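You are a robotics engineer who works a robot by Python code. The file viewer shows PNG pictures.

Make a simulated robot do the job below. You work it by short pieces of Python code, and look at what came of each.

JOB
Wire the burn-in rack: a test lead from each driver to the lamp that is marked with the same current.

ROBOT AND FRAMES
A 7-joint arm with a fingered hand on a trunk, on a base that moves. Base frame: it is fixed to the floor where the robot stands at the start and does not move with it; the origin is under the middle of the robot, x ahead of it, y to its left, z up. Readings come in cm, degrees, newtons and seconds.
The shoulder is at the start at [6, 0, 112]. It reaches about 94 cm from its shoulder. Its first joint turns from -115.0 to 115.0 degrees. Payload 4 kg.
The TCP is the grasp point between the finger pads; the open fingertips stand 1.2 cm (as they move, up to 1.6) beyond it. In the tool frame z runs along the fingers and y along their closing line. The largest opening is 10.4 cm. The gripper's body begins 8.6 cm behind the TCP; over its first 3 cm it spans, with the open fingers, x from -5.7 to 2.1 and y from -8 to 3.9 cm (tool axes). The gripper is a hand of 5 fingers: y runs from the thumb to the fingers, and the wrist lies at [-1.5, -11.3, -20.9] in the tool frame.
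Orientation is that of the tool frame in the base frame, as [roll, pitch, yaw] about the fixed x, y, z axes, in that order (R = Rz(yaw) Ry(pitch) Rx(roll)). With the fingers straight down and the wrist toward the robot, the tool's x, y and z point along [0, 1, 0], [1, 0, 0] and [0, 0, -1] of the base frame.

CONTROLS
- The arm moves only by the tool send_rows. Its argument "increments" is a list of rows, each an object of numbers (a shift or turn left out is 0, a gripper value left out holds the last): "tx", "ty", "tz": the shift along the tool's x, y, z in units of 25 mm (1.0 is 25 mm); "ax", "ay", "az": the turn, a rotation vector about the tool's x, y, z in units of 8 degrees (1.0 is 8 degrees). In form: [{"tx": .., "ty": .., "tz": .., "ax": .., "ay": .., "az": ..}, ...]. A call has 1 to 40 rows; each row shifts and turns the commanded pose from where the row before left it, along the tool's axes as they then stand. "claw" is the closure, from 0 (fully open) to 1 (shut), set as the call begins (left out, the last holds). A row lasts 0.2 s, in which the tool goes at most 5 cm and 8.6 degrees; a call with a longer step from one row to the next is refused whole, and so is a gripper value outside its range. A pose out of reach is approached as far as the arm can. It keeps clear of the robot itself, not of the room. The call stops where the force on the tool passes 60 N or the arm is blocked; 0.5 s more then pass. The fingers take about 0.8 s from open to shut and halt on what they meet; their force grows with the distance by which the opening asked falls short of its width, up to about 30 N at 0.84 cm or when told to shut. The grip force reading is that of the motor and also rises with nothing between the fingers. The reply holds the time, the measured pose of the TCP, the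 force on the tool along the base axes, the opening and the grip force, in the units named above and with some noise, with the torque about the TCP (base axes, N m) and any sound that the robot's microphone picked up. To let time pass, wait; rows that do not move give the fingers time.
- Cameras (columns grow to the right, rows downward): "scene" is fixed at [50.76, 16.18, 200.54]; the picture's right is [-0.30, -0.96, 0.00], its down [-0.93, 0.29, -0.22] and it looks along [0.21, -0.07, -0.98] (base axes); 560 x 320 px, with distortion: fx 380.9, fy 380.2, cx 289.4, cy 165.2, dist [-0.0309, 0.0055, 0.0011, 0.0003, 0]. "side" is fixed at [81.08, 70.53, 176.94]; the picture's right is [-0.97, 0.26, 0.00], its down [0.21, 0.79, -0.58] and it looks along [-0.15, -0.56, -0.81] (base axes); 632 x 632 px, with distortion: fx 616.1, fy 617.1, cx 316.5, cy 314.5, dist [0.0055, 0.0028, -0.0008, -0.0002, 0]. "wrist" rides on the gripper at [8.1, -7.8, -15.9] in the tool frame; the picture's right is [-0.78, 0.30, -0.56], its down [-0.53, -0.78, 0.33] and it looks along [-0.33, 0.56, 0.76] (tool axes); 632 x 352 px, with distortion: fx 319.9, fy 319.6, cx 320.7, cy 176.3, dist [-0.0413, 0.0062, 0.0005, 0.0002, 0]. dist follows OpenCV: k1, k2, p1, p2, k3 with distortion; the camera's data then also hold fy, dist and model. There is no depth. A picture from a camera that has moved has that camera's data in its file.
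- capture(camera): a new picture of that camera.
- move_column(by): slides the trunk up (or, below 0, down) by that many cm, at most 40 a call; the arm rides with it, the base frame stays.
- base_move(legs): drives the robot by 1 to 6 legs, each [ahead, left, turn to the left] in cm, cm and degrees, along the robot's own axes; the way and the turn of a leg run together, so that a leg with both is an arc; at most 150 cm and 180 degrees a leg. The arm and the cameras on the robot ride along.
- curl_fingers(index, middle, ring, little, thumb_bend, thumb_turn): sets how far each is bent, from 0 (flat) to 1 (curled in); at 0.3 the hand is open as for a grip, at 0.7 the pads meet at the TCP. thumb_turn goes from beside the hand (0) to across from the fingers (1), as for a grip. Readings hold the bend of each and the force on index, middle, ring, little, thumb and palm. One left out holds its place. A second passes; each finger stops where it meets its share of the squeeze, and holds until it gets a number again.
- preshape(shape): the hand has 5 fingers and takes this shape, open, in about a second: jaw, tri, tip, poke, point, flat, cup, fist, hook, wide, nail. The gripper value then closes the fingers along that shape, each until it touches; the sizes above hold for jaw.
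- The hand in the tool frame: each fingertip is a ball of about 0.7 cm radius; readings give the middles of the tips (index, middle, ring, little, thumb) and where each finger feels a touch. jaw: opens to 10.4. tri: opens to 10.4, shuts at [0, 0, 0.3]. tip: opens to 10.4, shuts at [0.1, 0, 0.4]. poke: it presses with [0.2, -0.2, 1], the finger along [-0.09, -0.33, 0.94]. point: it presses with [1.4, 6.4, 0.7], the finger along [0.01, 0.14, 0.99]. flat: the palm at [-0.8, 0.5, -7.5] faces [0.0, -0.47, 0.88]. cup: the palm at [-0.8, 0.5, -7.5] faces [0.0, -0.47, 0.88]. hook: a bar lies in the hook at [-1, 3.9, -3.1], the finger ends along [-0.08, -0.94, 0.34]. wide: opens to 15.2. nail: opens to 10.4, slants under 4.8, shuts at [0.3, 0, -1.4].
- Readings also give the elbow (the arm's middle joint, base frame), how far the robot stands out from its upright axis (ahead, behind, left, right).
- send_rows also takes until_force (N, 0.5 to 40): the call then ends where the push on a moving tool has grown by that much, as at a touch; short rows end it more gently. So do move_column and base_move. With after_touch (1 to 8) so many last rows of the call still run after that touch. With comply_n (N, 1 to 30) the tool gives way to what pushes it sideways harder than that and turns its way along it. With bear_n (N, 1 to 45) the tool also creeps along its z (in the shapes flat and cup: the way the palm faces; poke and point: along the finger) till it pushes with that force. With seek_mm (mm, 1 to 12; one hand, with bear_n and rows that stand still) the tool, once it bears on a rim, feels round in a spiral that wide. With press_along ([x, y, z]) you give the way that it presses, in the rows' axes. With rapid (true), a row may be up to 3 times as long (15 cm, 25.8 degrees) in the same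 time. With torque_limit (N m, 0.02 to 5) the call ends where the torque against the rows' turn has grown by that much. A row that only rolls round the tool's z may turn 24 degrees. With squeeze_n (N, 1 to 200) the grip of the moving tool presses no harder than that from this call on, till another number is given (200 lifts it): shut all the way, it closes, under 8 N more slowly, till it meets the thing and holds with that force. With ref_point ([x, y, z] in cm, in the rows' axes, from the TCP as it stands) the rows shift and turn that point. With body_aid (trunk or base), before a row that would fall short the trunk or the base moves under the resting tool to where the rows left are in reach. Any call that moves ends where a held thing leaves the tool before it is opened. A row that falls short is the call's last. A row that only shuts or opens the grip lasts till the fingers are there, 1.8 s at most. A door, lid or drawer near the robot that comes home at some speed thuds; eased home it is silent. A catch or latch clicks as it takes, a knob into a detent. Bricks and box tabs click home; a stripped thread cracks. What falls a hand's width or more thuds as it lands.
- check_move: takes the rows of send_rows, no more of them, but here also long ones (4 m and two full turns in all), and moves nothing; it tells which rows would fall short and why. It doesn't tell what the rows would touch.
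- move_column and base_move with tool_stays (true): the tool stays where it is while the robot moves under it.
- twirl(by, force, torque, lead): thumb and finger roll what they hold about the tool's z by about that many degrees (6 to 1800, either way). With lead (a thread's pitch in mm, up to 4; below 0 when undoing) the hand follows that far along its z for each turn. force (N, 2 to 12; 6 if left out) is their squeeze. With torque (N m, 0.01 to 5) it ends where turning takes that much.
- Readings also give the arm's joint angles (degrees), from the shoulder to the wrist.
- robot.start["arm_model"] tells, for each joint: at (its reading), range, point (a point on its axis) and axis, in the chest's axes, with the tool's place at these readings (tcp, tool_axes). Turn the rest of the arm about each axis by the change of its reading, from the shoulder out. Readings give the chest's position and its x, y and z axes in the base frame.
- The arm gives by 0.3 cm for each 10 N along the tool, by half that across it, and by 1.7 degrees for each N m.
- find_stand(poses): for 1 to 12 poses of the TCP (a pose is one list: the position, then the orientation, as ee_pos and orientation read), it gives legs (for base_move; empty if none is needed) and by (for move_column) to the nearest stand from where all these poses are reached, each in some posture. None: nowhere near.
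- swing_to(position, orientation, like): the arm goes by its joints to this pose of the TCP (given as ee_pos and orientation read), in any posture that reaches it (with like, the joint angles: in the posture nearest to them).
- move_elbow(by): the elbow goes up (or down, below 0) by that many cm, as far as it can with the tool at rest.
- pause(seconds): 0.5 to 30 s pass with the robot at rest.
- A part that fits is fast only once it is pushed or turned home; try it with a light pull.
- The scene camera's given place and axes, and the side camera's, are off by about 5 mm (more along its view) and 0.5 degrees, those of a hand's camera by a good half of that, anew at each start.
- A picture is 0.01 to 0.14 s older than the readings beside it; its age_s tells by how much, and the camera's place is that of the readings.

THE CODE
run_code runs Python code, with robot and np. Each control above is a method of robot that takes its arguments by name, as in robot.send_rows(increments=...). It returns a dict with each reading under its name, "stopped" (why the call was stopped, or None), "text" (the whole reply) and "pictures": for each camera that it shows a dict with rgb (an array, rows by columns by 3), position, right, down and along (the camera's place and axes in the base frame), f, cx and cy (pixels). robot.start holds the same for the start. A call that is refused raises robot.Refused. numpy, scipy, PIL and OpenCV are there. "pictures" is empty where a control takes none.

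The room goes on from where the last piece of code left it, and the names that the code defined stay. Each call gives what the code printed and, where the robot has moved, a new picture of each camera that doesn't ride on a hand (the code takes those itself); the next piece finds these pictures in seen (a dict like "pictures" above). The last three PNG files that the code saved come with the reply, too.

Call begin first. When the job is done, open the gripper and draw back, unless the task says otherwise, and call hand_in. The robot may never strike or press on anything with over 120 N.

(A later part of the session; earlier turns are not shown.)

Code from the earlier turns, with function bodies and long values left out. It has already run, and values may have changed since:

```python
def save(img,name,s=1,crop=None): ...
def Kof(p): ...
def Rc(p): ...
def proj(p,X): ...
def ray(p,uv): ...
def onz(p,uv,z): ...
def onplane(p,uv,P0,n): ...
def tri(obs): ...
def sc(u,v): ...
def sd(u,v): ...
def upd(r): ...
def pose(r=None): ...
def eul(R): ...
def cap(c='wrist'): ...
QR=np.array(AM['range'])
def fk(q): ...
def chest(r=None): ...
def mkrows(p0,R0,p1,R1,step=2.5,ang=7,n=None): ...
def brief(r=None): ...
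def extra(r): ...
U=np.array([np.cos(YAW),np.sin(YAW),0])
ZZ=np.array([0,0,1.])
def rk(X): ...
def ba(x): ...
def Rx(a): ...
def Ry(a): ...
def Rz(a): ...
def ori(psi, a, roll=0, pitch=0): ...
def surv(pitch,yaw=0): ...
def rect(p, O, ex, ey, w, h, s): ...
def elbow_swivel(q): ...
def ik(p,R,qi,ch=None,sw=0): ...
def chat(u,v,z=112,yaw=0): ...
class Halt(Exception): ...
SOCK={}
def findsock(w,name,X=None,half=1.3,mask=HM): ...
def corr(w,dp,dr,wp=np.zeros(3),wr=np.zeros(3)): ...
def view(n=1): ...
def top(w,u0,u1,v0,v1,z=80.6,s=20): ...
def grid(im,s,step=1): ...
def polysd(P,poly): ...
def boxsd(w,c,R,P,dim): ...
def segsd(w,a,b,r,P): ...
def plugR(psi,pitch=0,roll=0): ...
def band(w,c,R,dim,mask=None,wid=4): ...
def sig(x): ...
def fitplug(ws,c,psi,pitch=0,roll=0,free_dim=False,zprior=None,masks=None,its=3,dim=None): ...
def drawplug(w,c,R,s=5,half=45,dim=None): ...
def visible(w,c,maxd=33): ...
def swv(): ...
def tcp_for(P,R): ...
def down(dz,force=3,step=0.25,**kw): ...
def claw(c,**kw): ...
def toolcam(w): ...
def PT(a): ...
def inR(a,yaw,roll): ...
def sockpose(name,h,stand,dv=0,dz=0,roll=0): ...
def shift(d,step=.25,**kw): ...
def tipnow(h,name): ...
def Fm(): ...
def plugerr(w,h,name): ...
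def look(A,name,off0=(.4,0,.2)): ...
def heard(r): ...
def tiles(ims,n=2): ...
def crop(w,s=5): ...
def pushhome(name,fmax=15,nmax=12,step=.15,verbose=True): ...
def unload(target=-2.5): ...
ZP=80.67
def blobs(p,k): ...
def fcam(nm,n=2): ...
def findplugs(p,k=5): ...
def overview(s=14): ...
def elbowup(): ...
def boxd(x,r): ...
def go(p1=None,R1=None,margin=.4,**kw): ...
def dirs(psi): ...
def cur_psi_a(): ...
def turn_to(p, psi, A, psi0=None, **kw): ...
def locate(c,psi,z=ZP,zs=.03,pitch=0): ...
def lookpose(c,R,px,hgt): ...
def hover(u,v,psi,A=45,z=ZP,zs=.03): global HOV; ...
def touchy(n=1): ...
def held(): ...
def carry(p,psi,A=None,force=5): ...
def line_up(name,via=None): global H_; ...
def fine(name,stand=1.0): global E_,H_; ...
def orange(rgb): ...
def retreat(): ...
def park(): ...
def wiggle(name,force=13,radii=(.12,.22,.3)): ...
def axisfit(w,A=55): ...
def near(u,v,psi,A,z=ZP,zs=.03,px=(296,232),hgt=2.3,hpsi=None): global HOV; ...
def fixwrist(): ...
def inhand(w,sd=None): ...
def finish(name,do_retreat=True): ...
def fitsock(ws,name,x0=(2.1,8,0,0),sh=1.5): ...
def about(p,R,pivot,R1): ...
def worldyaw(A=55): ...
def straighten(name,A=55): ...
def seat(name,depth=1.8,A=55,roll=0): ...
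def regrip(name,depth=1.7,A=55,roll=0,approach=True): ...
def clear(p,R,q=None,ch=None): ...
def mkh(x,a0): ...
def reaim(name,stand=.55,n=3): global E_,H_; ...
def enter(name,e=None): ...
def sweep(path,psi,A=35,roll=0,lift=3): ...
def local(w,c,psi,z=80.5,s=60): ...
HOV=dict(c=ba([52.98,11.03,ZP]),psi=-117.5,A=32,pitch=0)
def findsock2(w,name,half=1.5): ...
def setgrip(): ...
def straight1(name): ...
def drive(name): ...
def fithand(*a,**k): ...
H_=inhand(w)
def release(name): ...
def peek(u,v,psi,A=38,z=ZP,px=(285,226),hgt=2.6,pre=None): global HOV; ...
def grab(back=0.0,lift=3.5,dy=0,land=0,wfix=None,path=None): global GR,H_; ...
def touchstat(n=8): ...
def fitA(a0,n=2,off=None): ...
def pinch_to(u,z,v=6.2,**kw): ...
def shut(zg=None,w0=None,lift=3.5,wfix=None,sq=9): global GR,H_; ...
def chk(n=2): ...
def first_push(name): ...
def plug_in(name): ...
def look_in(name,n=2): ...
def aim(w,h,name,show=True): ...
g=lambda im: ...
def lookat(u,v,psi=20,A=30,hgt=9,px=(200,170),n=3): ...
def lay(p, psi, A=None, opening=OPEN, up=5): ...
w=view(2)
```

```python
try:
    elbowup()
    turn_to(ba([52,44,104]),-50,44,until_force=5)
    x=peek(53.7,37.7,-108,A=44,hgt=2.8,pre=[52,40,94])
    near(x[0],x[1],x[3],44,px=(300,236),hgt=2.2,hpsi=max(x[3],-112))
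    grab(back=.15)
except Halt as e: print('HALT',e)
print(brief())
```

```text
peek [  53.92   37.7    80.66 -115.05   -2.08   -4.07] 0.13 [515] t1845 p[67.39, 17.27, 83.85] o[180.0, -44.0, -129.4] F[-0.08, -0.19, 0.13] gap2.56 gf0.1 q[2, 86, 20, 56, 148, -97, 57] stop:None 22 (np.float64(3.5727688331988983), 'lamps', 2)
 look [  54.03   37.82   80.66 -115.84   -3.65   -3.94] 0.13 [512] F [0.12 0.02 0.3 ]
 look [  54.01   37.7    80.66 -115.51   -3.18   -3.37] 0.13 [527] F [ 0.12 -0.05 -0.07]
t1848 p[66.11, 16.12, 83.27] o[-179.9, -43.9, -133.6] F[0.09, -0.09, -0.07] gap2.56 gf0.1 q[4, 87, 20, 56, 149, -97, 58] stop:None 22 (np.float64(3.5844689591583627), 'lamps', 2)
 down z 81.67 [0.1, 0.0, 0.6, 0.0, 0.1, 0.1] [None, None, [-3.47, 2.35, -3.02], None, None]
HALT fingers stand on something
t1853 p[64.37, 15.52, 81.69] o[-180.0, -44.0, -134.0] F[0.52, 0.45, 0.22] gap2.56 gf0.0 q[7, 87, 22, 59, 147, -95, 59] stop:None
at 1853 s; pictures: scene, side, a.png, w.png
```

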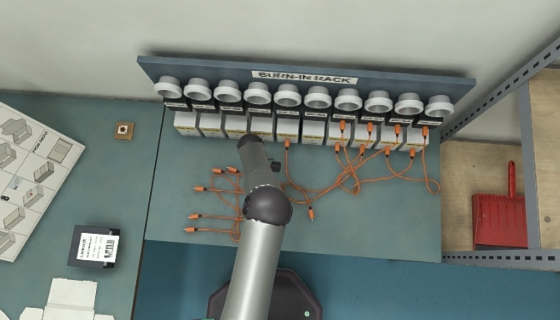

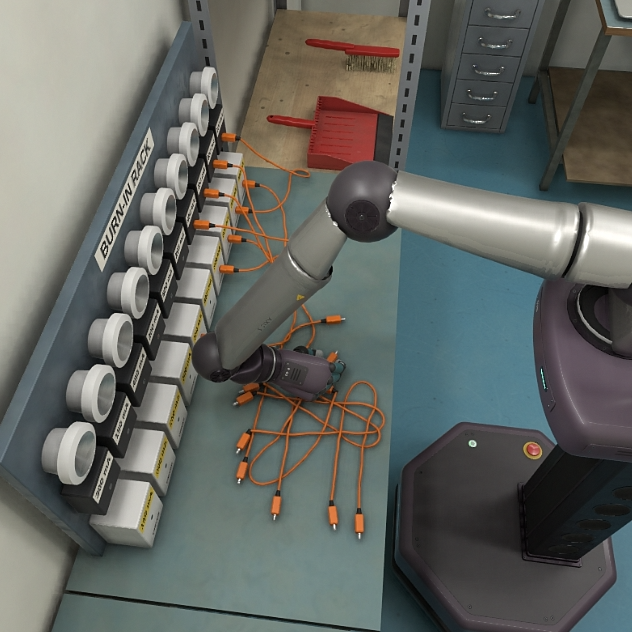

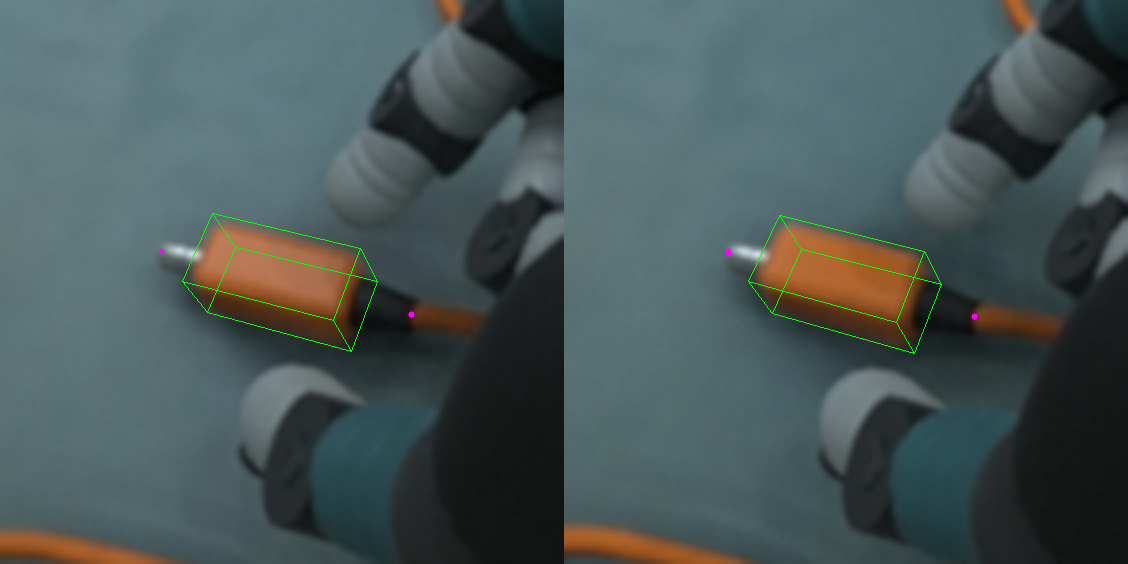

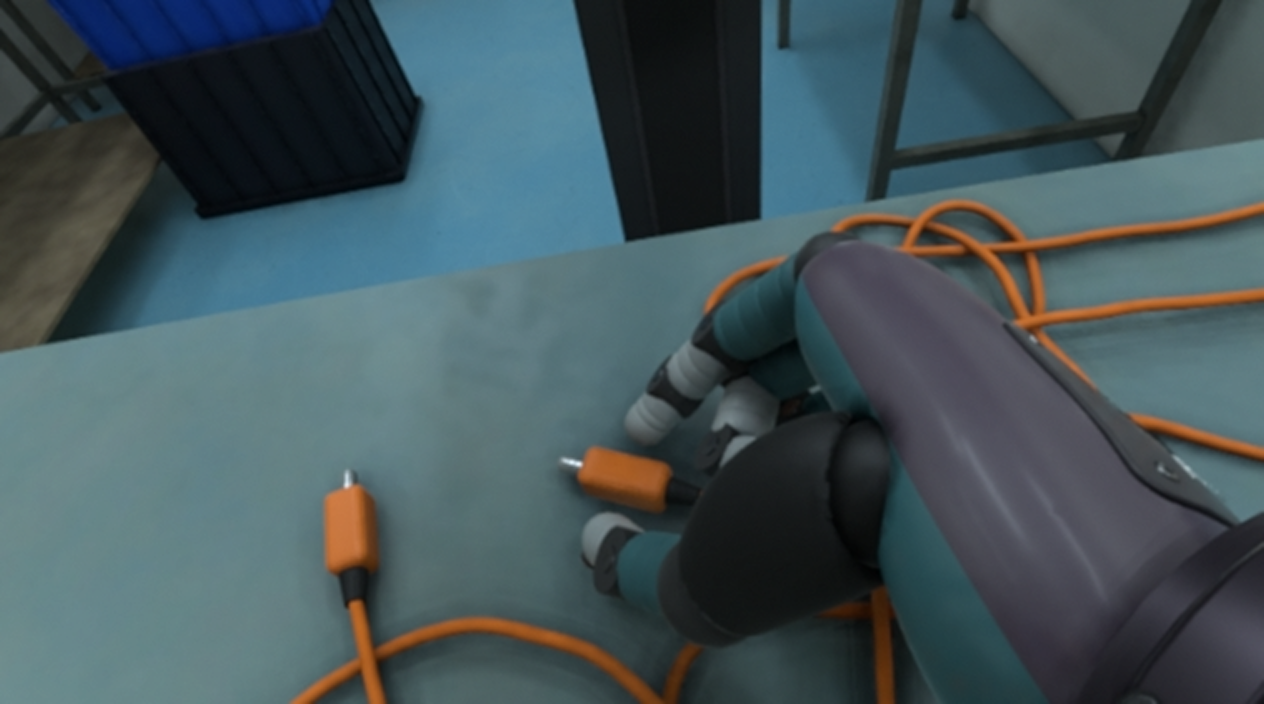

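```python
try:
    shift(ZZ*1.2,step=.4);HOV['A']=36
    grab(back=.1)
    carry(ba([55,36,87]),-60);carry(ba([62,33,87.5]),-10);w,h=chk();save(w,'w.png',1.5);save(h['im'],'a.png')
except Halt as e: print('HALT',e)
print(brief())
```

```text
down z 81.31 [0.1, 0.1, 0.0, 0.0, 2.0, 0.0] [None, None, None, None, [-0.45, -2.14, 1.26]]
 shut 1.05 6.0 [5.6, 0.0, 0.0, 0.1, 5.4, 0.0] [[0.13, 0.57, 0.43], None, None, None, [0.09, -0.71, 0.25]]
 held [ 0.69 -0.15  0.63 37.94 -1.57 -0.26] 0.08 w0 0.63 gf 5.9 gap 1.05 F [-0.04  0.13 -0.18] [0.03, 0.91, 0.45] [0.14, -1.41, 0.35]
  chk [61.9 33.1 87.5] [ 0.69 -0.21  0.37 26.31  1.9  -1.4 ] 0.17 F [ 0.03  0.02 -0.38] f 5.5 1.05 [0.03, 0.91, 0.45] [0.14, -1.41, 0.35]
t1875 p[69.79, 8.0, 87.47] o[-179.8, -36.4, -31.2] F[0.04, 0.01, -0.38] gap1.05 gf5.8 q[-8, 60, -3, 112, 73, -44, 42] stop:None
at 1875 s; pictures: scene, side, b.png, w.png, a.png
```

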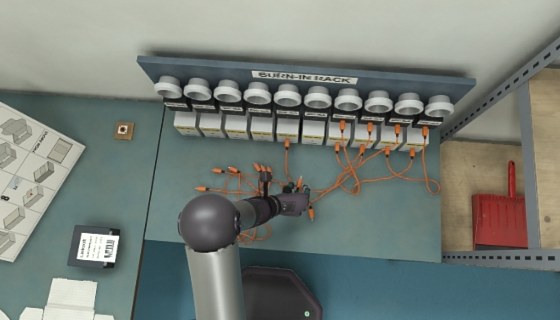

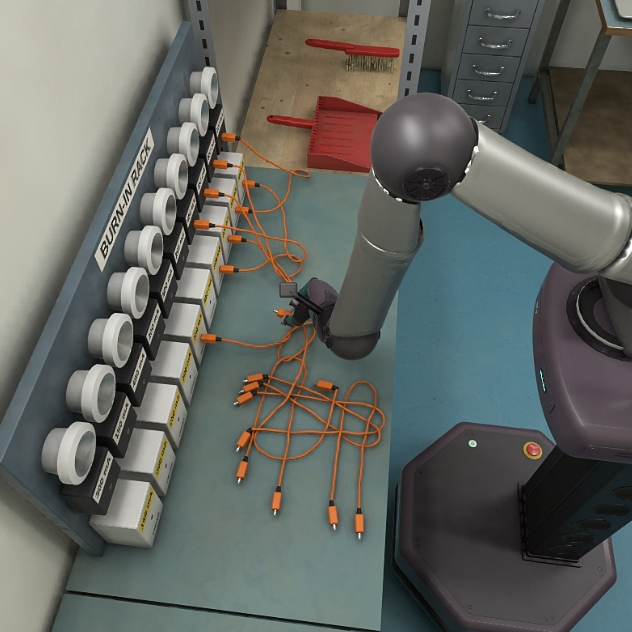

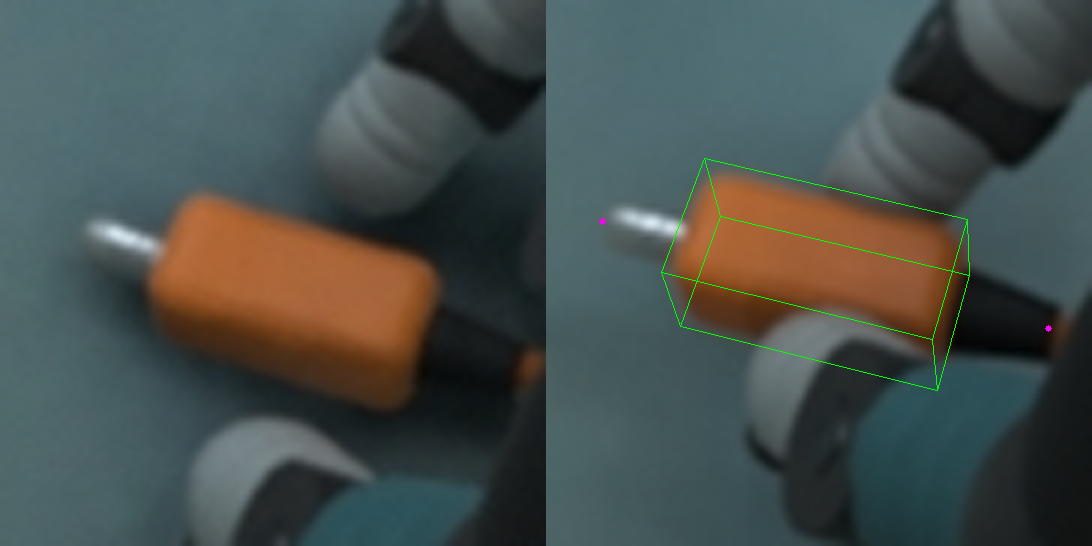

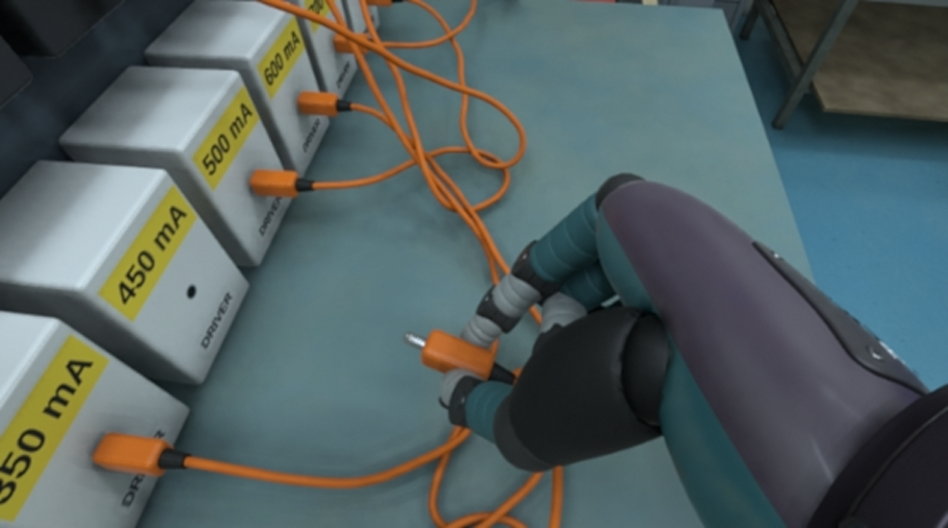

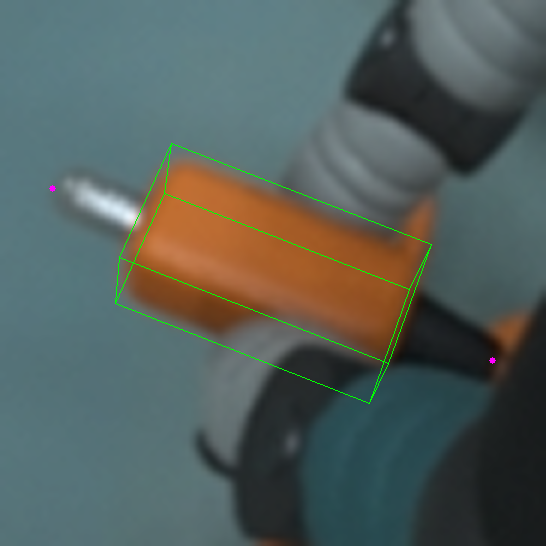

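```python
def relay(u,v,psi,A=46,guess=None):
    # lay the held plug and find it again
    lay((u,v),psi,up=2.2)
    w=view(2);best=None
    for dp in (0,-25,25,-50,50):
        x,e,n=fitplug([w],ba([u+.3*np.cos(np.radians(psi)),v+.3*np.sin(np.radians(psi)),ZP]),psi+dp,zprior=(ZP,.03),its=4)
        if best is None or e<best[1]-.01: best=(x,e,n)
    x,e,n=best;print(' lies',x[:6],round(e,2),n);save(w,'w.png',1.5);save(drawplug(w,ba(x[:3]),plugR(*x[3:6]),s=4,half=70),'a.png');return x,e
try:
    carry(ba([68,28,86]),-10);carry(ba([72,27,85]),-10);print(Fm())
    x,e=relay(69.5,29,-5)
except Halt as e: print('HALT',e)
print(brief())
```

```text
[ 0.01 -0.09 -0.06]
 lay z 81.3 None [-0.18  0.46 -0.1 ]
 lies [ 70.18  29.01  80.67 -19.46  -2.74  -1.45] 0.07 [334]
t1892 p[75.35, 1.27, 83.39] o[-180.0, -36.0, -26.7] F[0.0, 0.13, 0.18] gap2.28 gf0.0 q[-2, 69, -6, 96, 69, -38, 34] stop:None
at 1892 s; pictures: scene, side, w.png, a.png
```

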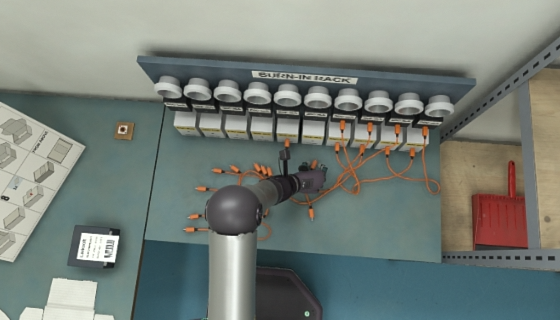

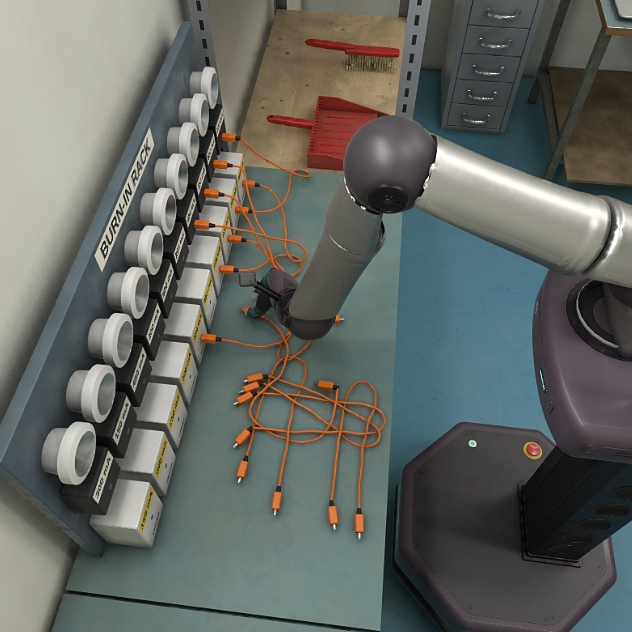

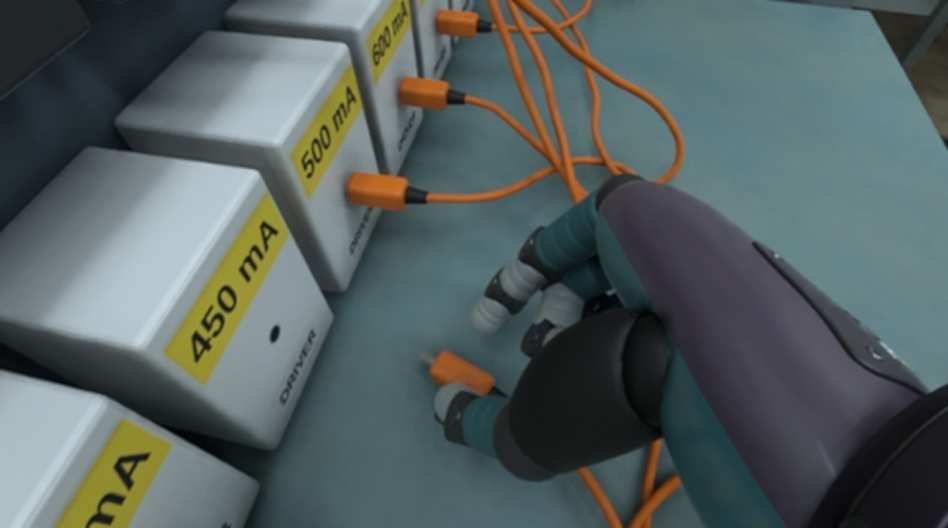

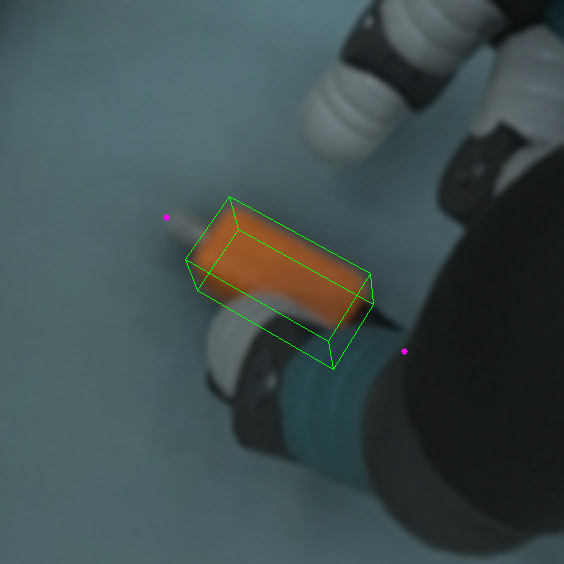

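```python
def to_socket(name,via=()):
    global H_
    s=rk(SOCK[name])
    for p in via: carry(ba(p[:3]),p[3] if len(p)>3 else 0)
    carry(ba([s[0]-6,s[1],s[2]+.6]),0);elbowup()
    w,h=chk()
    if h['rms']<.17:
        if abs(h['x'][3]-GR['A'])>10: save(h['im'],'b.png');raise Halt('plug tipped in the hand')
        GR['A']=h['x'][3]
    return fine(name)
try:
    near(x[0],x[1],x[3],46)
    grab(back=.15)
    to_socket('D6')
except Halt as e: print('HALT',e)
```

```text
look [ 70.13  29.17  80.67 -20.45  -3.65  -2.1 ] 0.12 [510] F [ 0.17 -0.02 -0.12]
 look [ 70.15  29.04  80.66 -20.09  -3.43  -2.42] 0.12 [482] F [-0.27 -0.44 -0.12]
t1895 p[74.87, 3.85, 83.22] o[180.0, -45.9, -42.2] F[-0.41, -0.31, -0.12] gap2.28 gf0.1 q[-6, 73, -2, 92, 83, -52, 43] stop:None -2 (np.float64(3.7322786727185644), 'table', 8)
 down z 81.08 [0.0, 0.0, 0.0, 0.0, 0.9, 0.1] [None, None, None, None, [-0.49, -2.18, 1.19]]
 shut 0.93 6.0 [5.6, 0.0, 0.0, 0.0, 6.1, 0.1] [[0.14, 0.33, 0.44], None, None, None, [0.04, -0.95, 0.34]]
 held [ 0.71 -0.26  0.49 47.34 -0.6  -3.68] 0.08 w0 0.49 gf 5.6 gap 0.93 F [ 0.08 -0.01 -0.17] [0.04, 0.83, 0.4] [0.01, -1.37, 0.3]
  chk [71.1 30.3 85.3] [ 0.78 -0.24  0.46 47.81  2.32 -0.76] 0.08 F [-0.02  0.15 -0.18] f 5.8 0.84 [0.04, 0.83, 0.4] [0.04, -1.32, 0.33]
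 b [ 0.81 -0.22  0.48 47.61  2.18 -0.62] 0.08
 c [ 0.78 -0.24  0.48 47.53  1.05  1.54] 0.08 aim [ 1.18 -0.04 -0.09] 0.98 [-1.38  0.13] F [-0.24 -0.24  0.14] t1911 p[78.7, 1.08, 85.21] o[-179.7, -47.8, -19.4] F[-0.31, -0.14, 0.14] gap0.87 gf6.3 q[-1, 70, -7, 97, 46, -44, 56] stop:None -7
at 1911 s; pictures: scene, side, b.png, a.png, w.png
```

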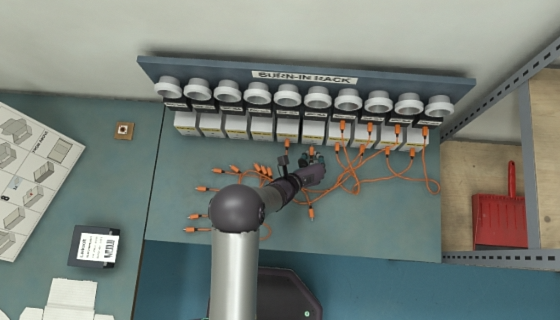

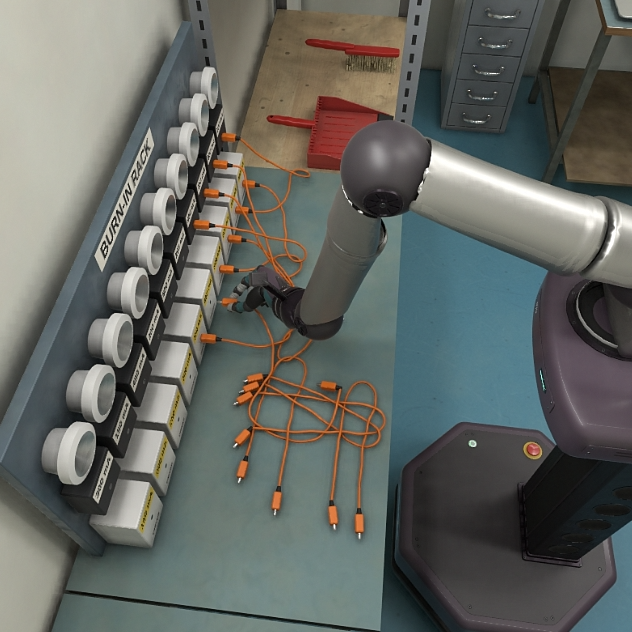

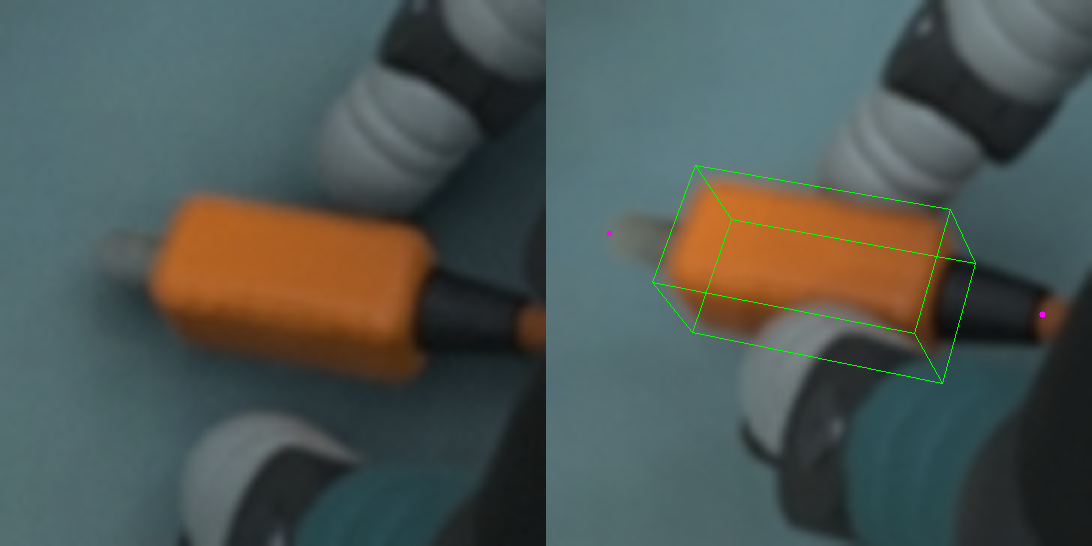

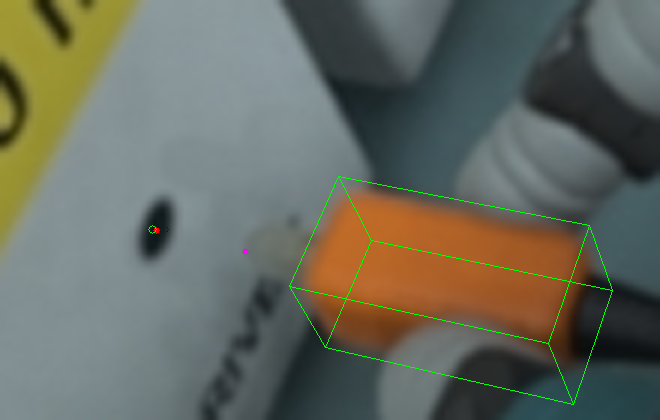

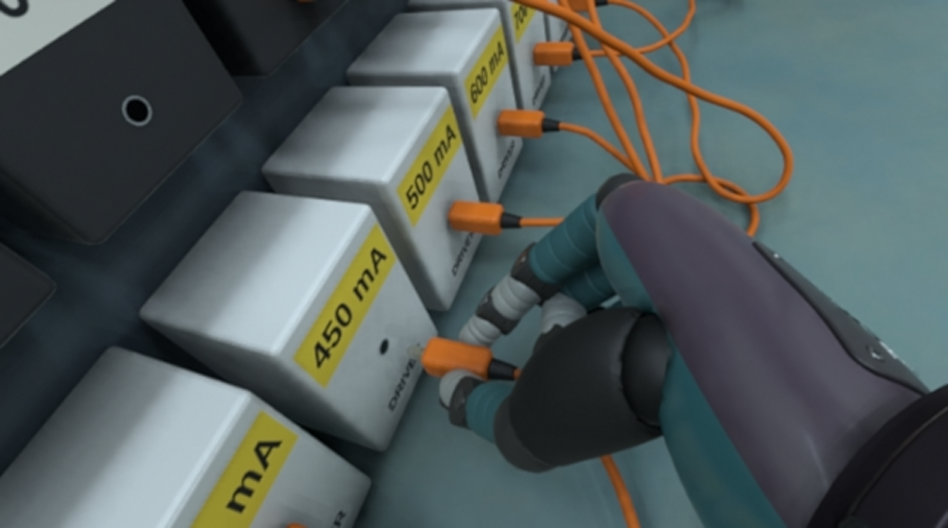

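```python
try: plug_in('D6')
except Halt as e: print('HALT',e)
```

```text
reaim [ 0.57 -0.06 -0.01] side 0.05 0.98
 enter depth 0.43 [ 0.48  0.02 -0.02] F [-2.01  0.25 -0.22] [] 
 in [ 0.63 -0.21  0.5  53.33 -1.92 -2.82] depth 0.28 centre [-2.06 -0.17 -0.03] yaw 4.4 pitch -5.6 f 12.1
 push [(-5.0, -0.7, 0.4, -2.42), (-5.6, -0.4, 0.3, -2.36), (-8.1, -0.2, 0.6, -2.45)]
 in [ 0.66 -0.2   0.52 51.74 -2.56 -2.37] depth 0.53 centre [-1.8  -0.25 -0.03] yaw 5.2 pitch -4.2 f 14.4
 wiggle 0.1 [-8.48  0.51  0.9 ] [-1.88 -0.22  0.06] ['heard: snap'] None
   [ 0.67 -0.19  0.51 49.21 -1.94 -1.09] 0.09 centre [-1.16 -0.05 -0.4 ] yaw -0.5 pitch 0.8 [-7.99 -0.37  0.76] 23.9 [ 0.07 -1.17  0.22]
D6 SNAP
at 1936 s; pictures: scene, side, a.png, b.png, c.png
```

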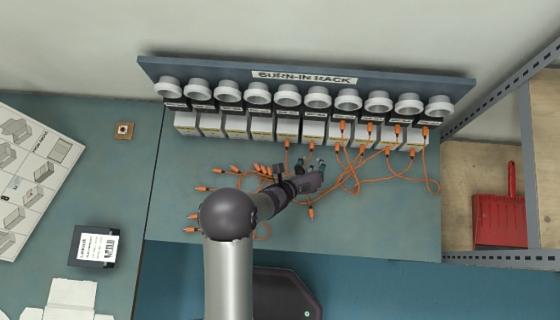

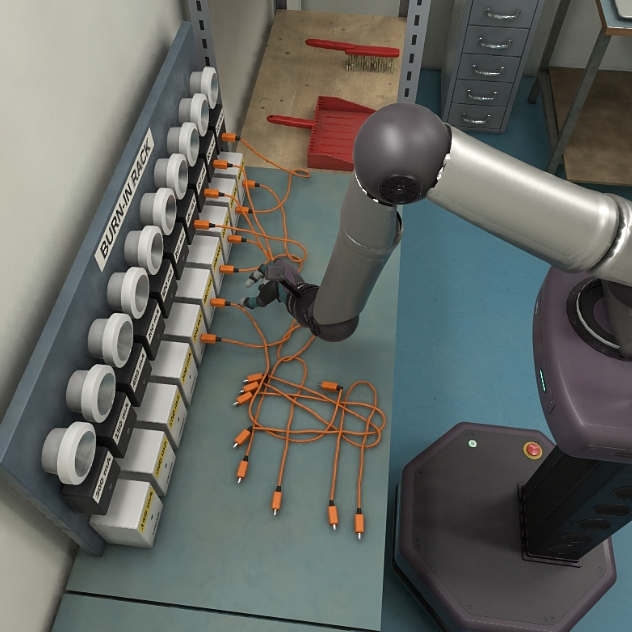

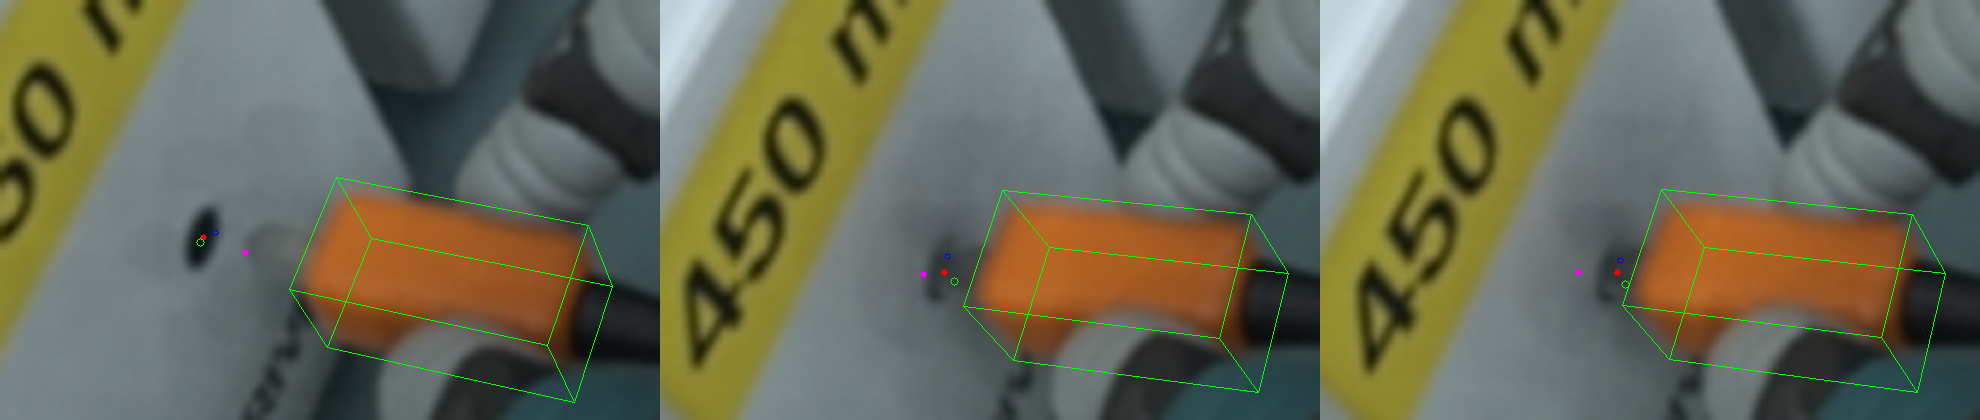

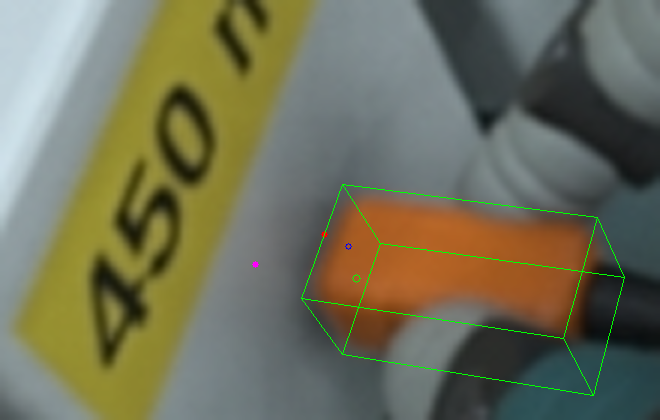

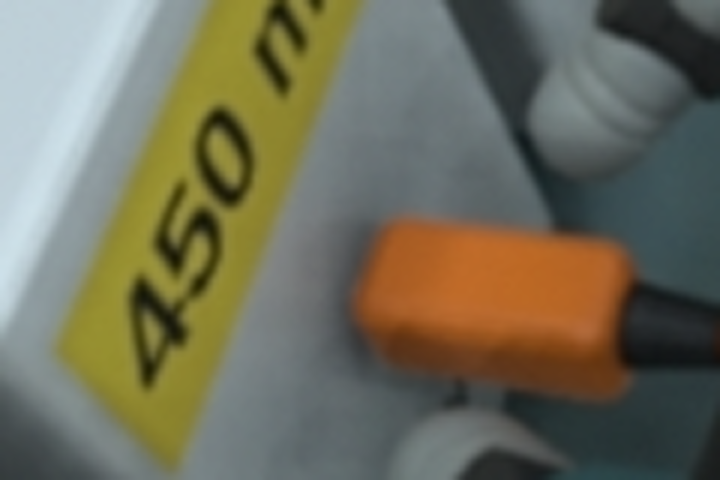

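```python
for i in (1,2,3,4): SOCK['D%d'%i]=SOCK['D%d'%i]+U*.15-ZZ*.2
go(ba([60,36,93]),fix=False,quiet=True,until_force=5)
w=lookat(60,47,psi=45,A=20,hgt=7,px=(215,190));save(top(w,48,72,33,62,z=80.4,s=40),'a.png')
park();pl=overview()
```

```text
0:(46.3,66.4,95) 1:(50.4,65.7,104) 2:(59.4,64.4,91) 3:(65.7,60.0,86) 4:(66.7,54.5,59) 5:(53.5,43.2,1) 6:(76.8,35.8,-8) 7:(54.4,29.0,-161) 8:(76.8,27.6,-8) 9:(76.7,19.2,-6) 10:(76.8,10.9,-13)
at 1956 s; pictures: scene, side, a.png, ov.png
```

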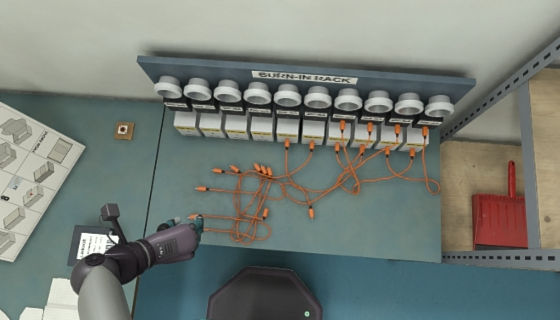

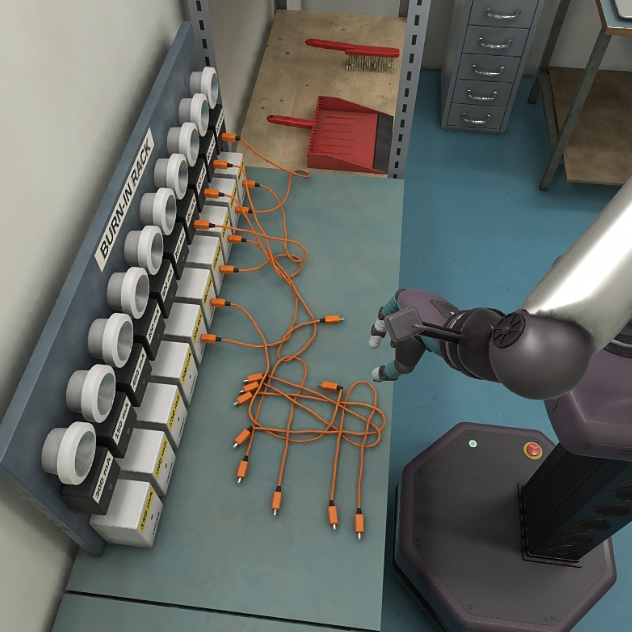

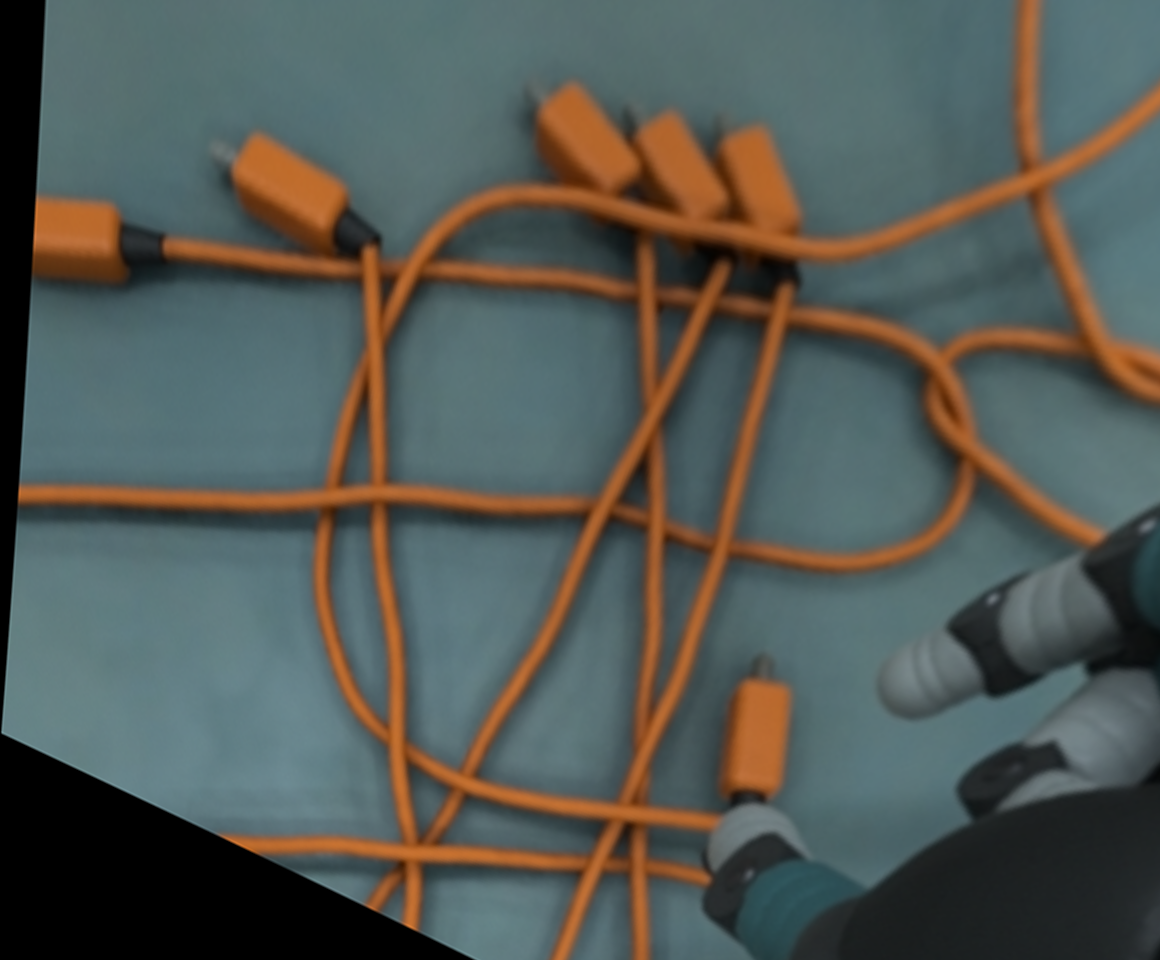

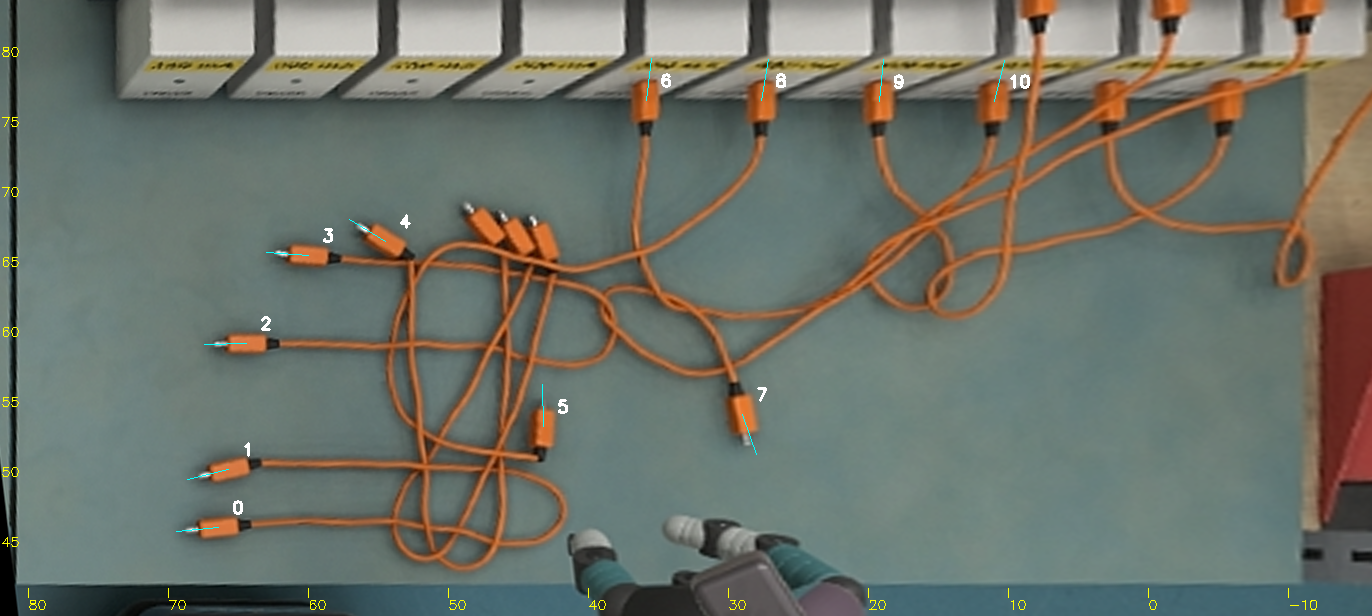

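```python
try:
    elbowup()
    x=peek(54.4,29.0,19,A=30,hgt=2.8,pre=[52,30,94])
    near(x[0],x[1],x[3],30)
    grab(back=0,lift=1.5)
    carry(ba([52.5,27,82.6]),60);carry(ba([52.3,26.5,82.4]),92)
    carry(ba([53.8,27.3,82.2]),92)
    x,e=relay(54,27.4,92)
except Halt as e: print('HALT',e)
print(brief())
```

```text
peek [54.38 28.85 80.67 10.83 -1.36 -3.13] 0.11 [531] t1966 p[58.91, 8.29, 83.64] o[179.7, -29.8, -2.1] F[0.01, 0.11, 0.04] gap2.92 gf0.0 q[5, 69, -11, 128, 14, -58, 63] stop:None -14 (np.float64(5.742839878907231), 'table', 10)
 look [54.42 28.74 80.67 10.8  -1.5  -2.65] 0.12 [496] F [ 0.48  0.05 -0.01]
 look [54.42 28.89 80.67 10.57 -1.51 -2.58] 0.11 [560] F [-0.08 -0.05 -0.04]
t1969 p[59.89, 7.72, 83.16] o[179.8, -29.7, -10.5] F[-0.09, -0.02, -0.04] gap2.92 gf0.1 q[2, 68, -9, 125, 26, -53, 62] stop:None -11 (np.float64(5.272376530450285), 'table', 10)
 down z 81.22 [1.2, 0.0, 0.1, 0.0, 1.0, 0.0] [[0.01, 0.69, 0.21], None, None, None, [0.06, -0.67, 0.22]]
 shut 1.03 6.0 [5.2, 0.0, 0.0, 0.1, 5.4, 0.0] [[0.08, 0.78, 0.32], None, None, None, [0.13, -0.73, 0.38]]
 held [ 0.3  -0.04  0.58 30.37 -4.84  0.53] 0.09 w0 0.6 gf 5.4 gap 1.03 F [ 0.24 -0.   -0.16] [0.13, 1.11, 0.36] [0.11, -1.1, 0.28]
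 lay z 81.25 touch [0.34 0.24 0.2 ]
 lies [ 53.3   27.04  80.67 187.39  -0.49   8.47] 0.17 [120]
t1994 p[60.25, 5.54, 83.35] o[-179.7, -29.8, 70.3] F[0.23, -0.17, -0.15] gap2.49 gf0.2 q[35, 68, -12, 100, -86, -55, 62] stop:None
at 1994 s; pictures: scene, side, b.png, w.png, a.png
```

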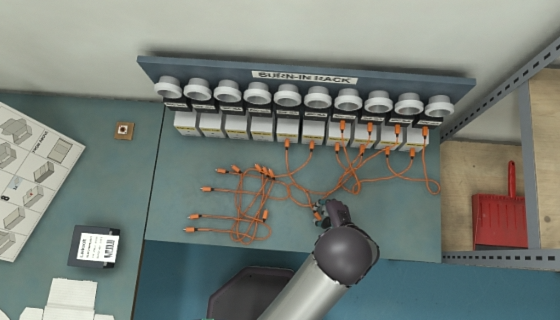

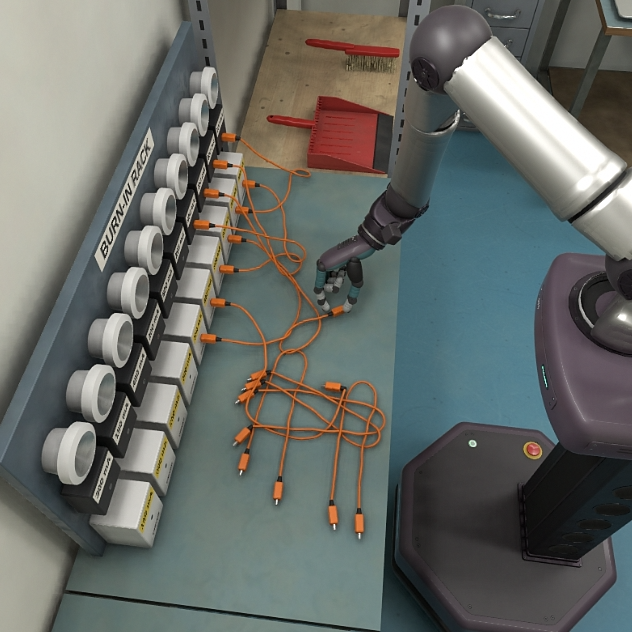

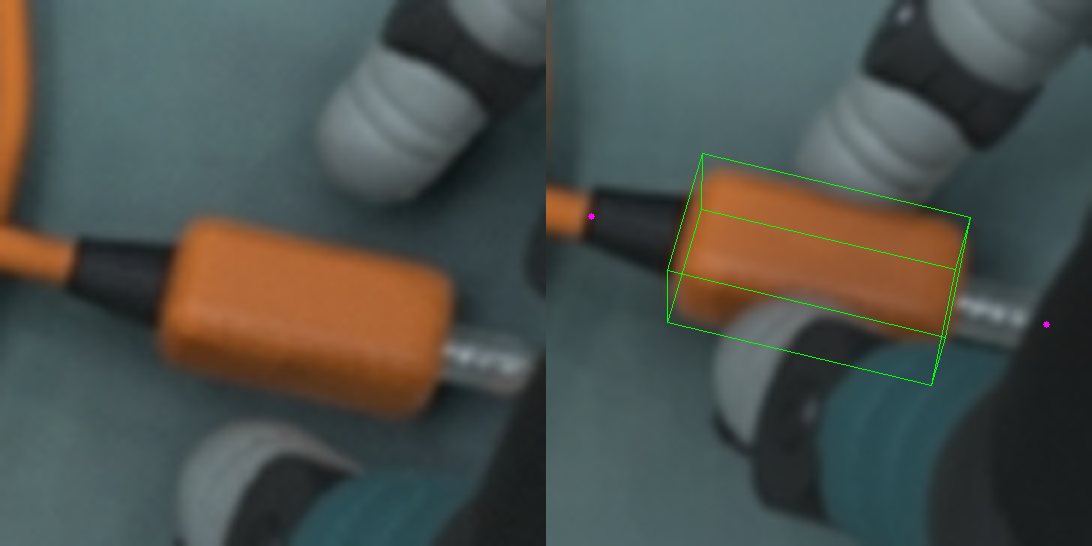

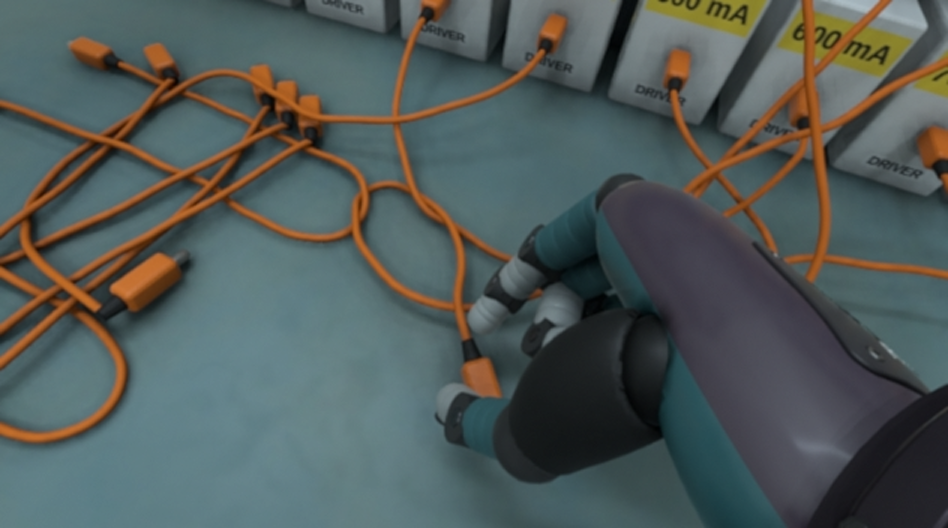

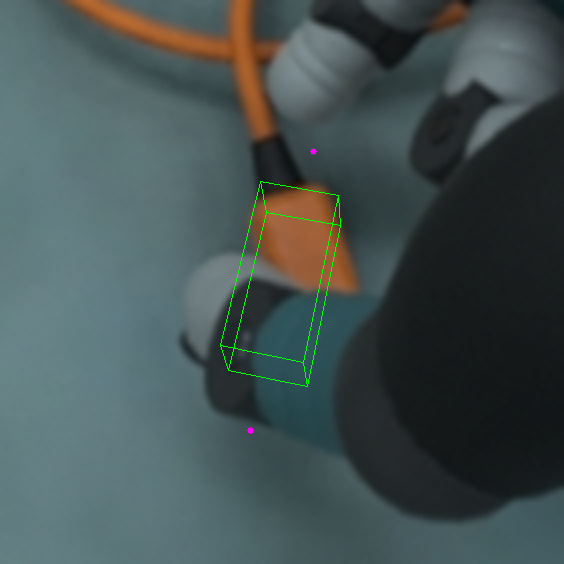

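```python
print(QR)
shift(ZZ*5,step=.8)
s=fcam('side');pl=findplugs(s);print([tuple(np.round(p,1)) for p in pl if p[0]<60 and p[1]<35])
for psi in (-120,-130,-140,-150):
    for A in (30,40):
        R=ori(psi,A);p=tcp_for(ba([53.3,27,81]),R)
        out=[]
        for sw in (-25,0,25,40):
            q,e=ik(p,R,[10,87,20,56,149,-97,58],sw=sw);out.append((sw,round(e,1),[int(k) for k in q]))
        print(psi,A,np.round(clear(p,R)[0],1),out)
```

```text
[[-112.  112.]
 [ -18.  155.]
 [-147.  147.]
 [   2.  152.]
 [-164.  164.]
 [-115.  115.]
 [-172.  172.]]
[(np.float64(53.4), np.float64(26.8), np.float64(-143.2))]
-120 30 3.4 [(-25, np.float64(0.0), [14, 80, 4, 62, 163, -82, 36]), (0, np.float64(0.0), [14, 81, 4, 62, 163, -82, 36]), (25, np.float64(0.0), [24, 83, 23, 62, 145, -86, 46]), (40, np.float64(0.0), [31, 87, 36, 62, 132, -92, 52])]
-120 40 2.6 [(-25, np.float64(0.0), [9, 85, 0, 56, 163, -88, 42]), (0, np.float64(0.0), [9, 85, 0, 56, 163, -88, 42]), (25, np.float64(0.0), [20, 87, 22, 56, 142, -93, 52]), (40, np.float64(0.0), [26, 91, 35, 56, 129, -98, 57])]
-130 30 3.4 [(-25, np.float64(0.0), [19, 82, 9, 58, 163, -85, 43]), (0, np.float64(0.0), [19, 82, 9, 58, 163, -85, 43]), (25, np.float64(0.0), [26, 84, 23, 58, 151, -88, 50]), (40, np.float64(0.0), [33, 88, 36, 58, 138, -92, 56])]
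-130 40 2.6 [(-25, np.float64(0.0), [14, 87, 5, 51, 163, -93, 48]), (0, np.float64(0.0), [14, 87, 6, 51, 163, -93, 48]), (25, np.float64(0.0), [22, 89, 22, 51, 148, -96, 55]), (40, np.float64(0.0), [28, 92, 36, 51, 135, -100, 61])]
-140 30 3.4 [(-25, np.float64(0.0), [25, 84, 15, 55, 163, -88, 50]), (0, np.float64(0.0), [25, 84, 15, 55, 163, -88, 50]), (25, np.float64(0.0), [28, 85, 23, 55, 156, -89, 54]), (40, np.float64(0.0), [34, 89, 36, 55, 143, -92, 60])]
-140 40 2.6 [(-25, np.float64(0.0), [20, 89, 11, 46, 163, -96, 55]), (0, np.float64(0.0), [20, 89, 11, 46, 163, -96, 55]), (25, np.float64(0.0), [24, 91, 22, 46, 153, -98, 59]), (40, np.float64(0.0), [29, 94, 36, 46, 140, -101, 64])]
-150 30 3.4 [(-25, np.float64(0.0), [30, 85, 20, 54, 163, -88, 57]), (0, np.float64(0.0), [30, 85, 20, 54, 163, -88, 57]), (25, np.float64(0.0), [31, 86, 23, 54, 161, -89, 58]), (40, np.float64(0.0), [37, 89, 36, 54, 148, -92, 65])]
-150 40 2.6 [(-25, np.float64(0.0), [25, 91, 17, 43, 163, -98, 62]), (0, np.float64(0.0), [25, 91, 17, 43, 163, -98, 62]), (25, np.float64(0.0), [27, 92, 22, 43, 159, -99, 64]), (40, np.float64(0.0), [32, 95, 36, 43, 146, -102, 69])]
at 1995 s; pictures: scene, side
```

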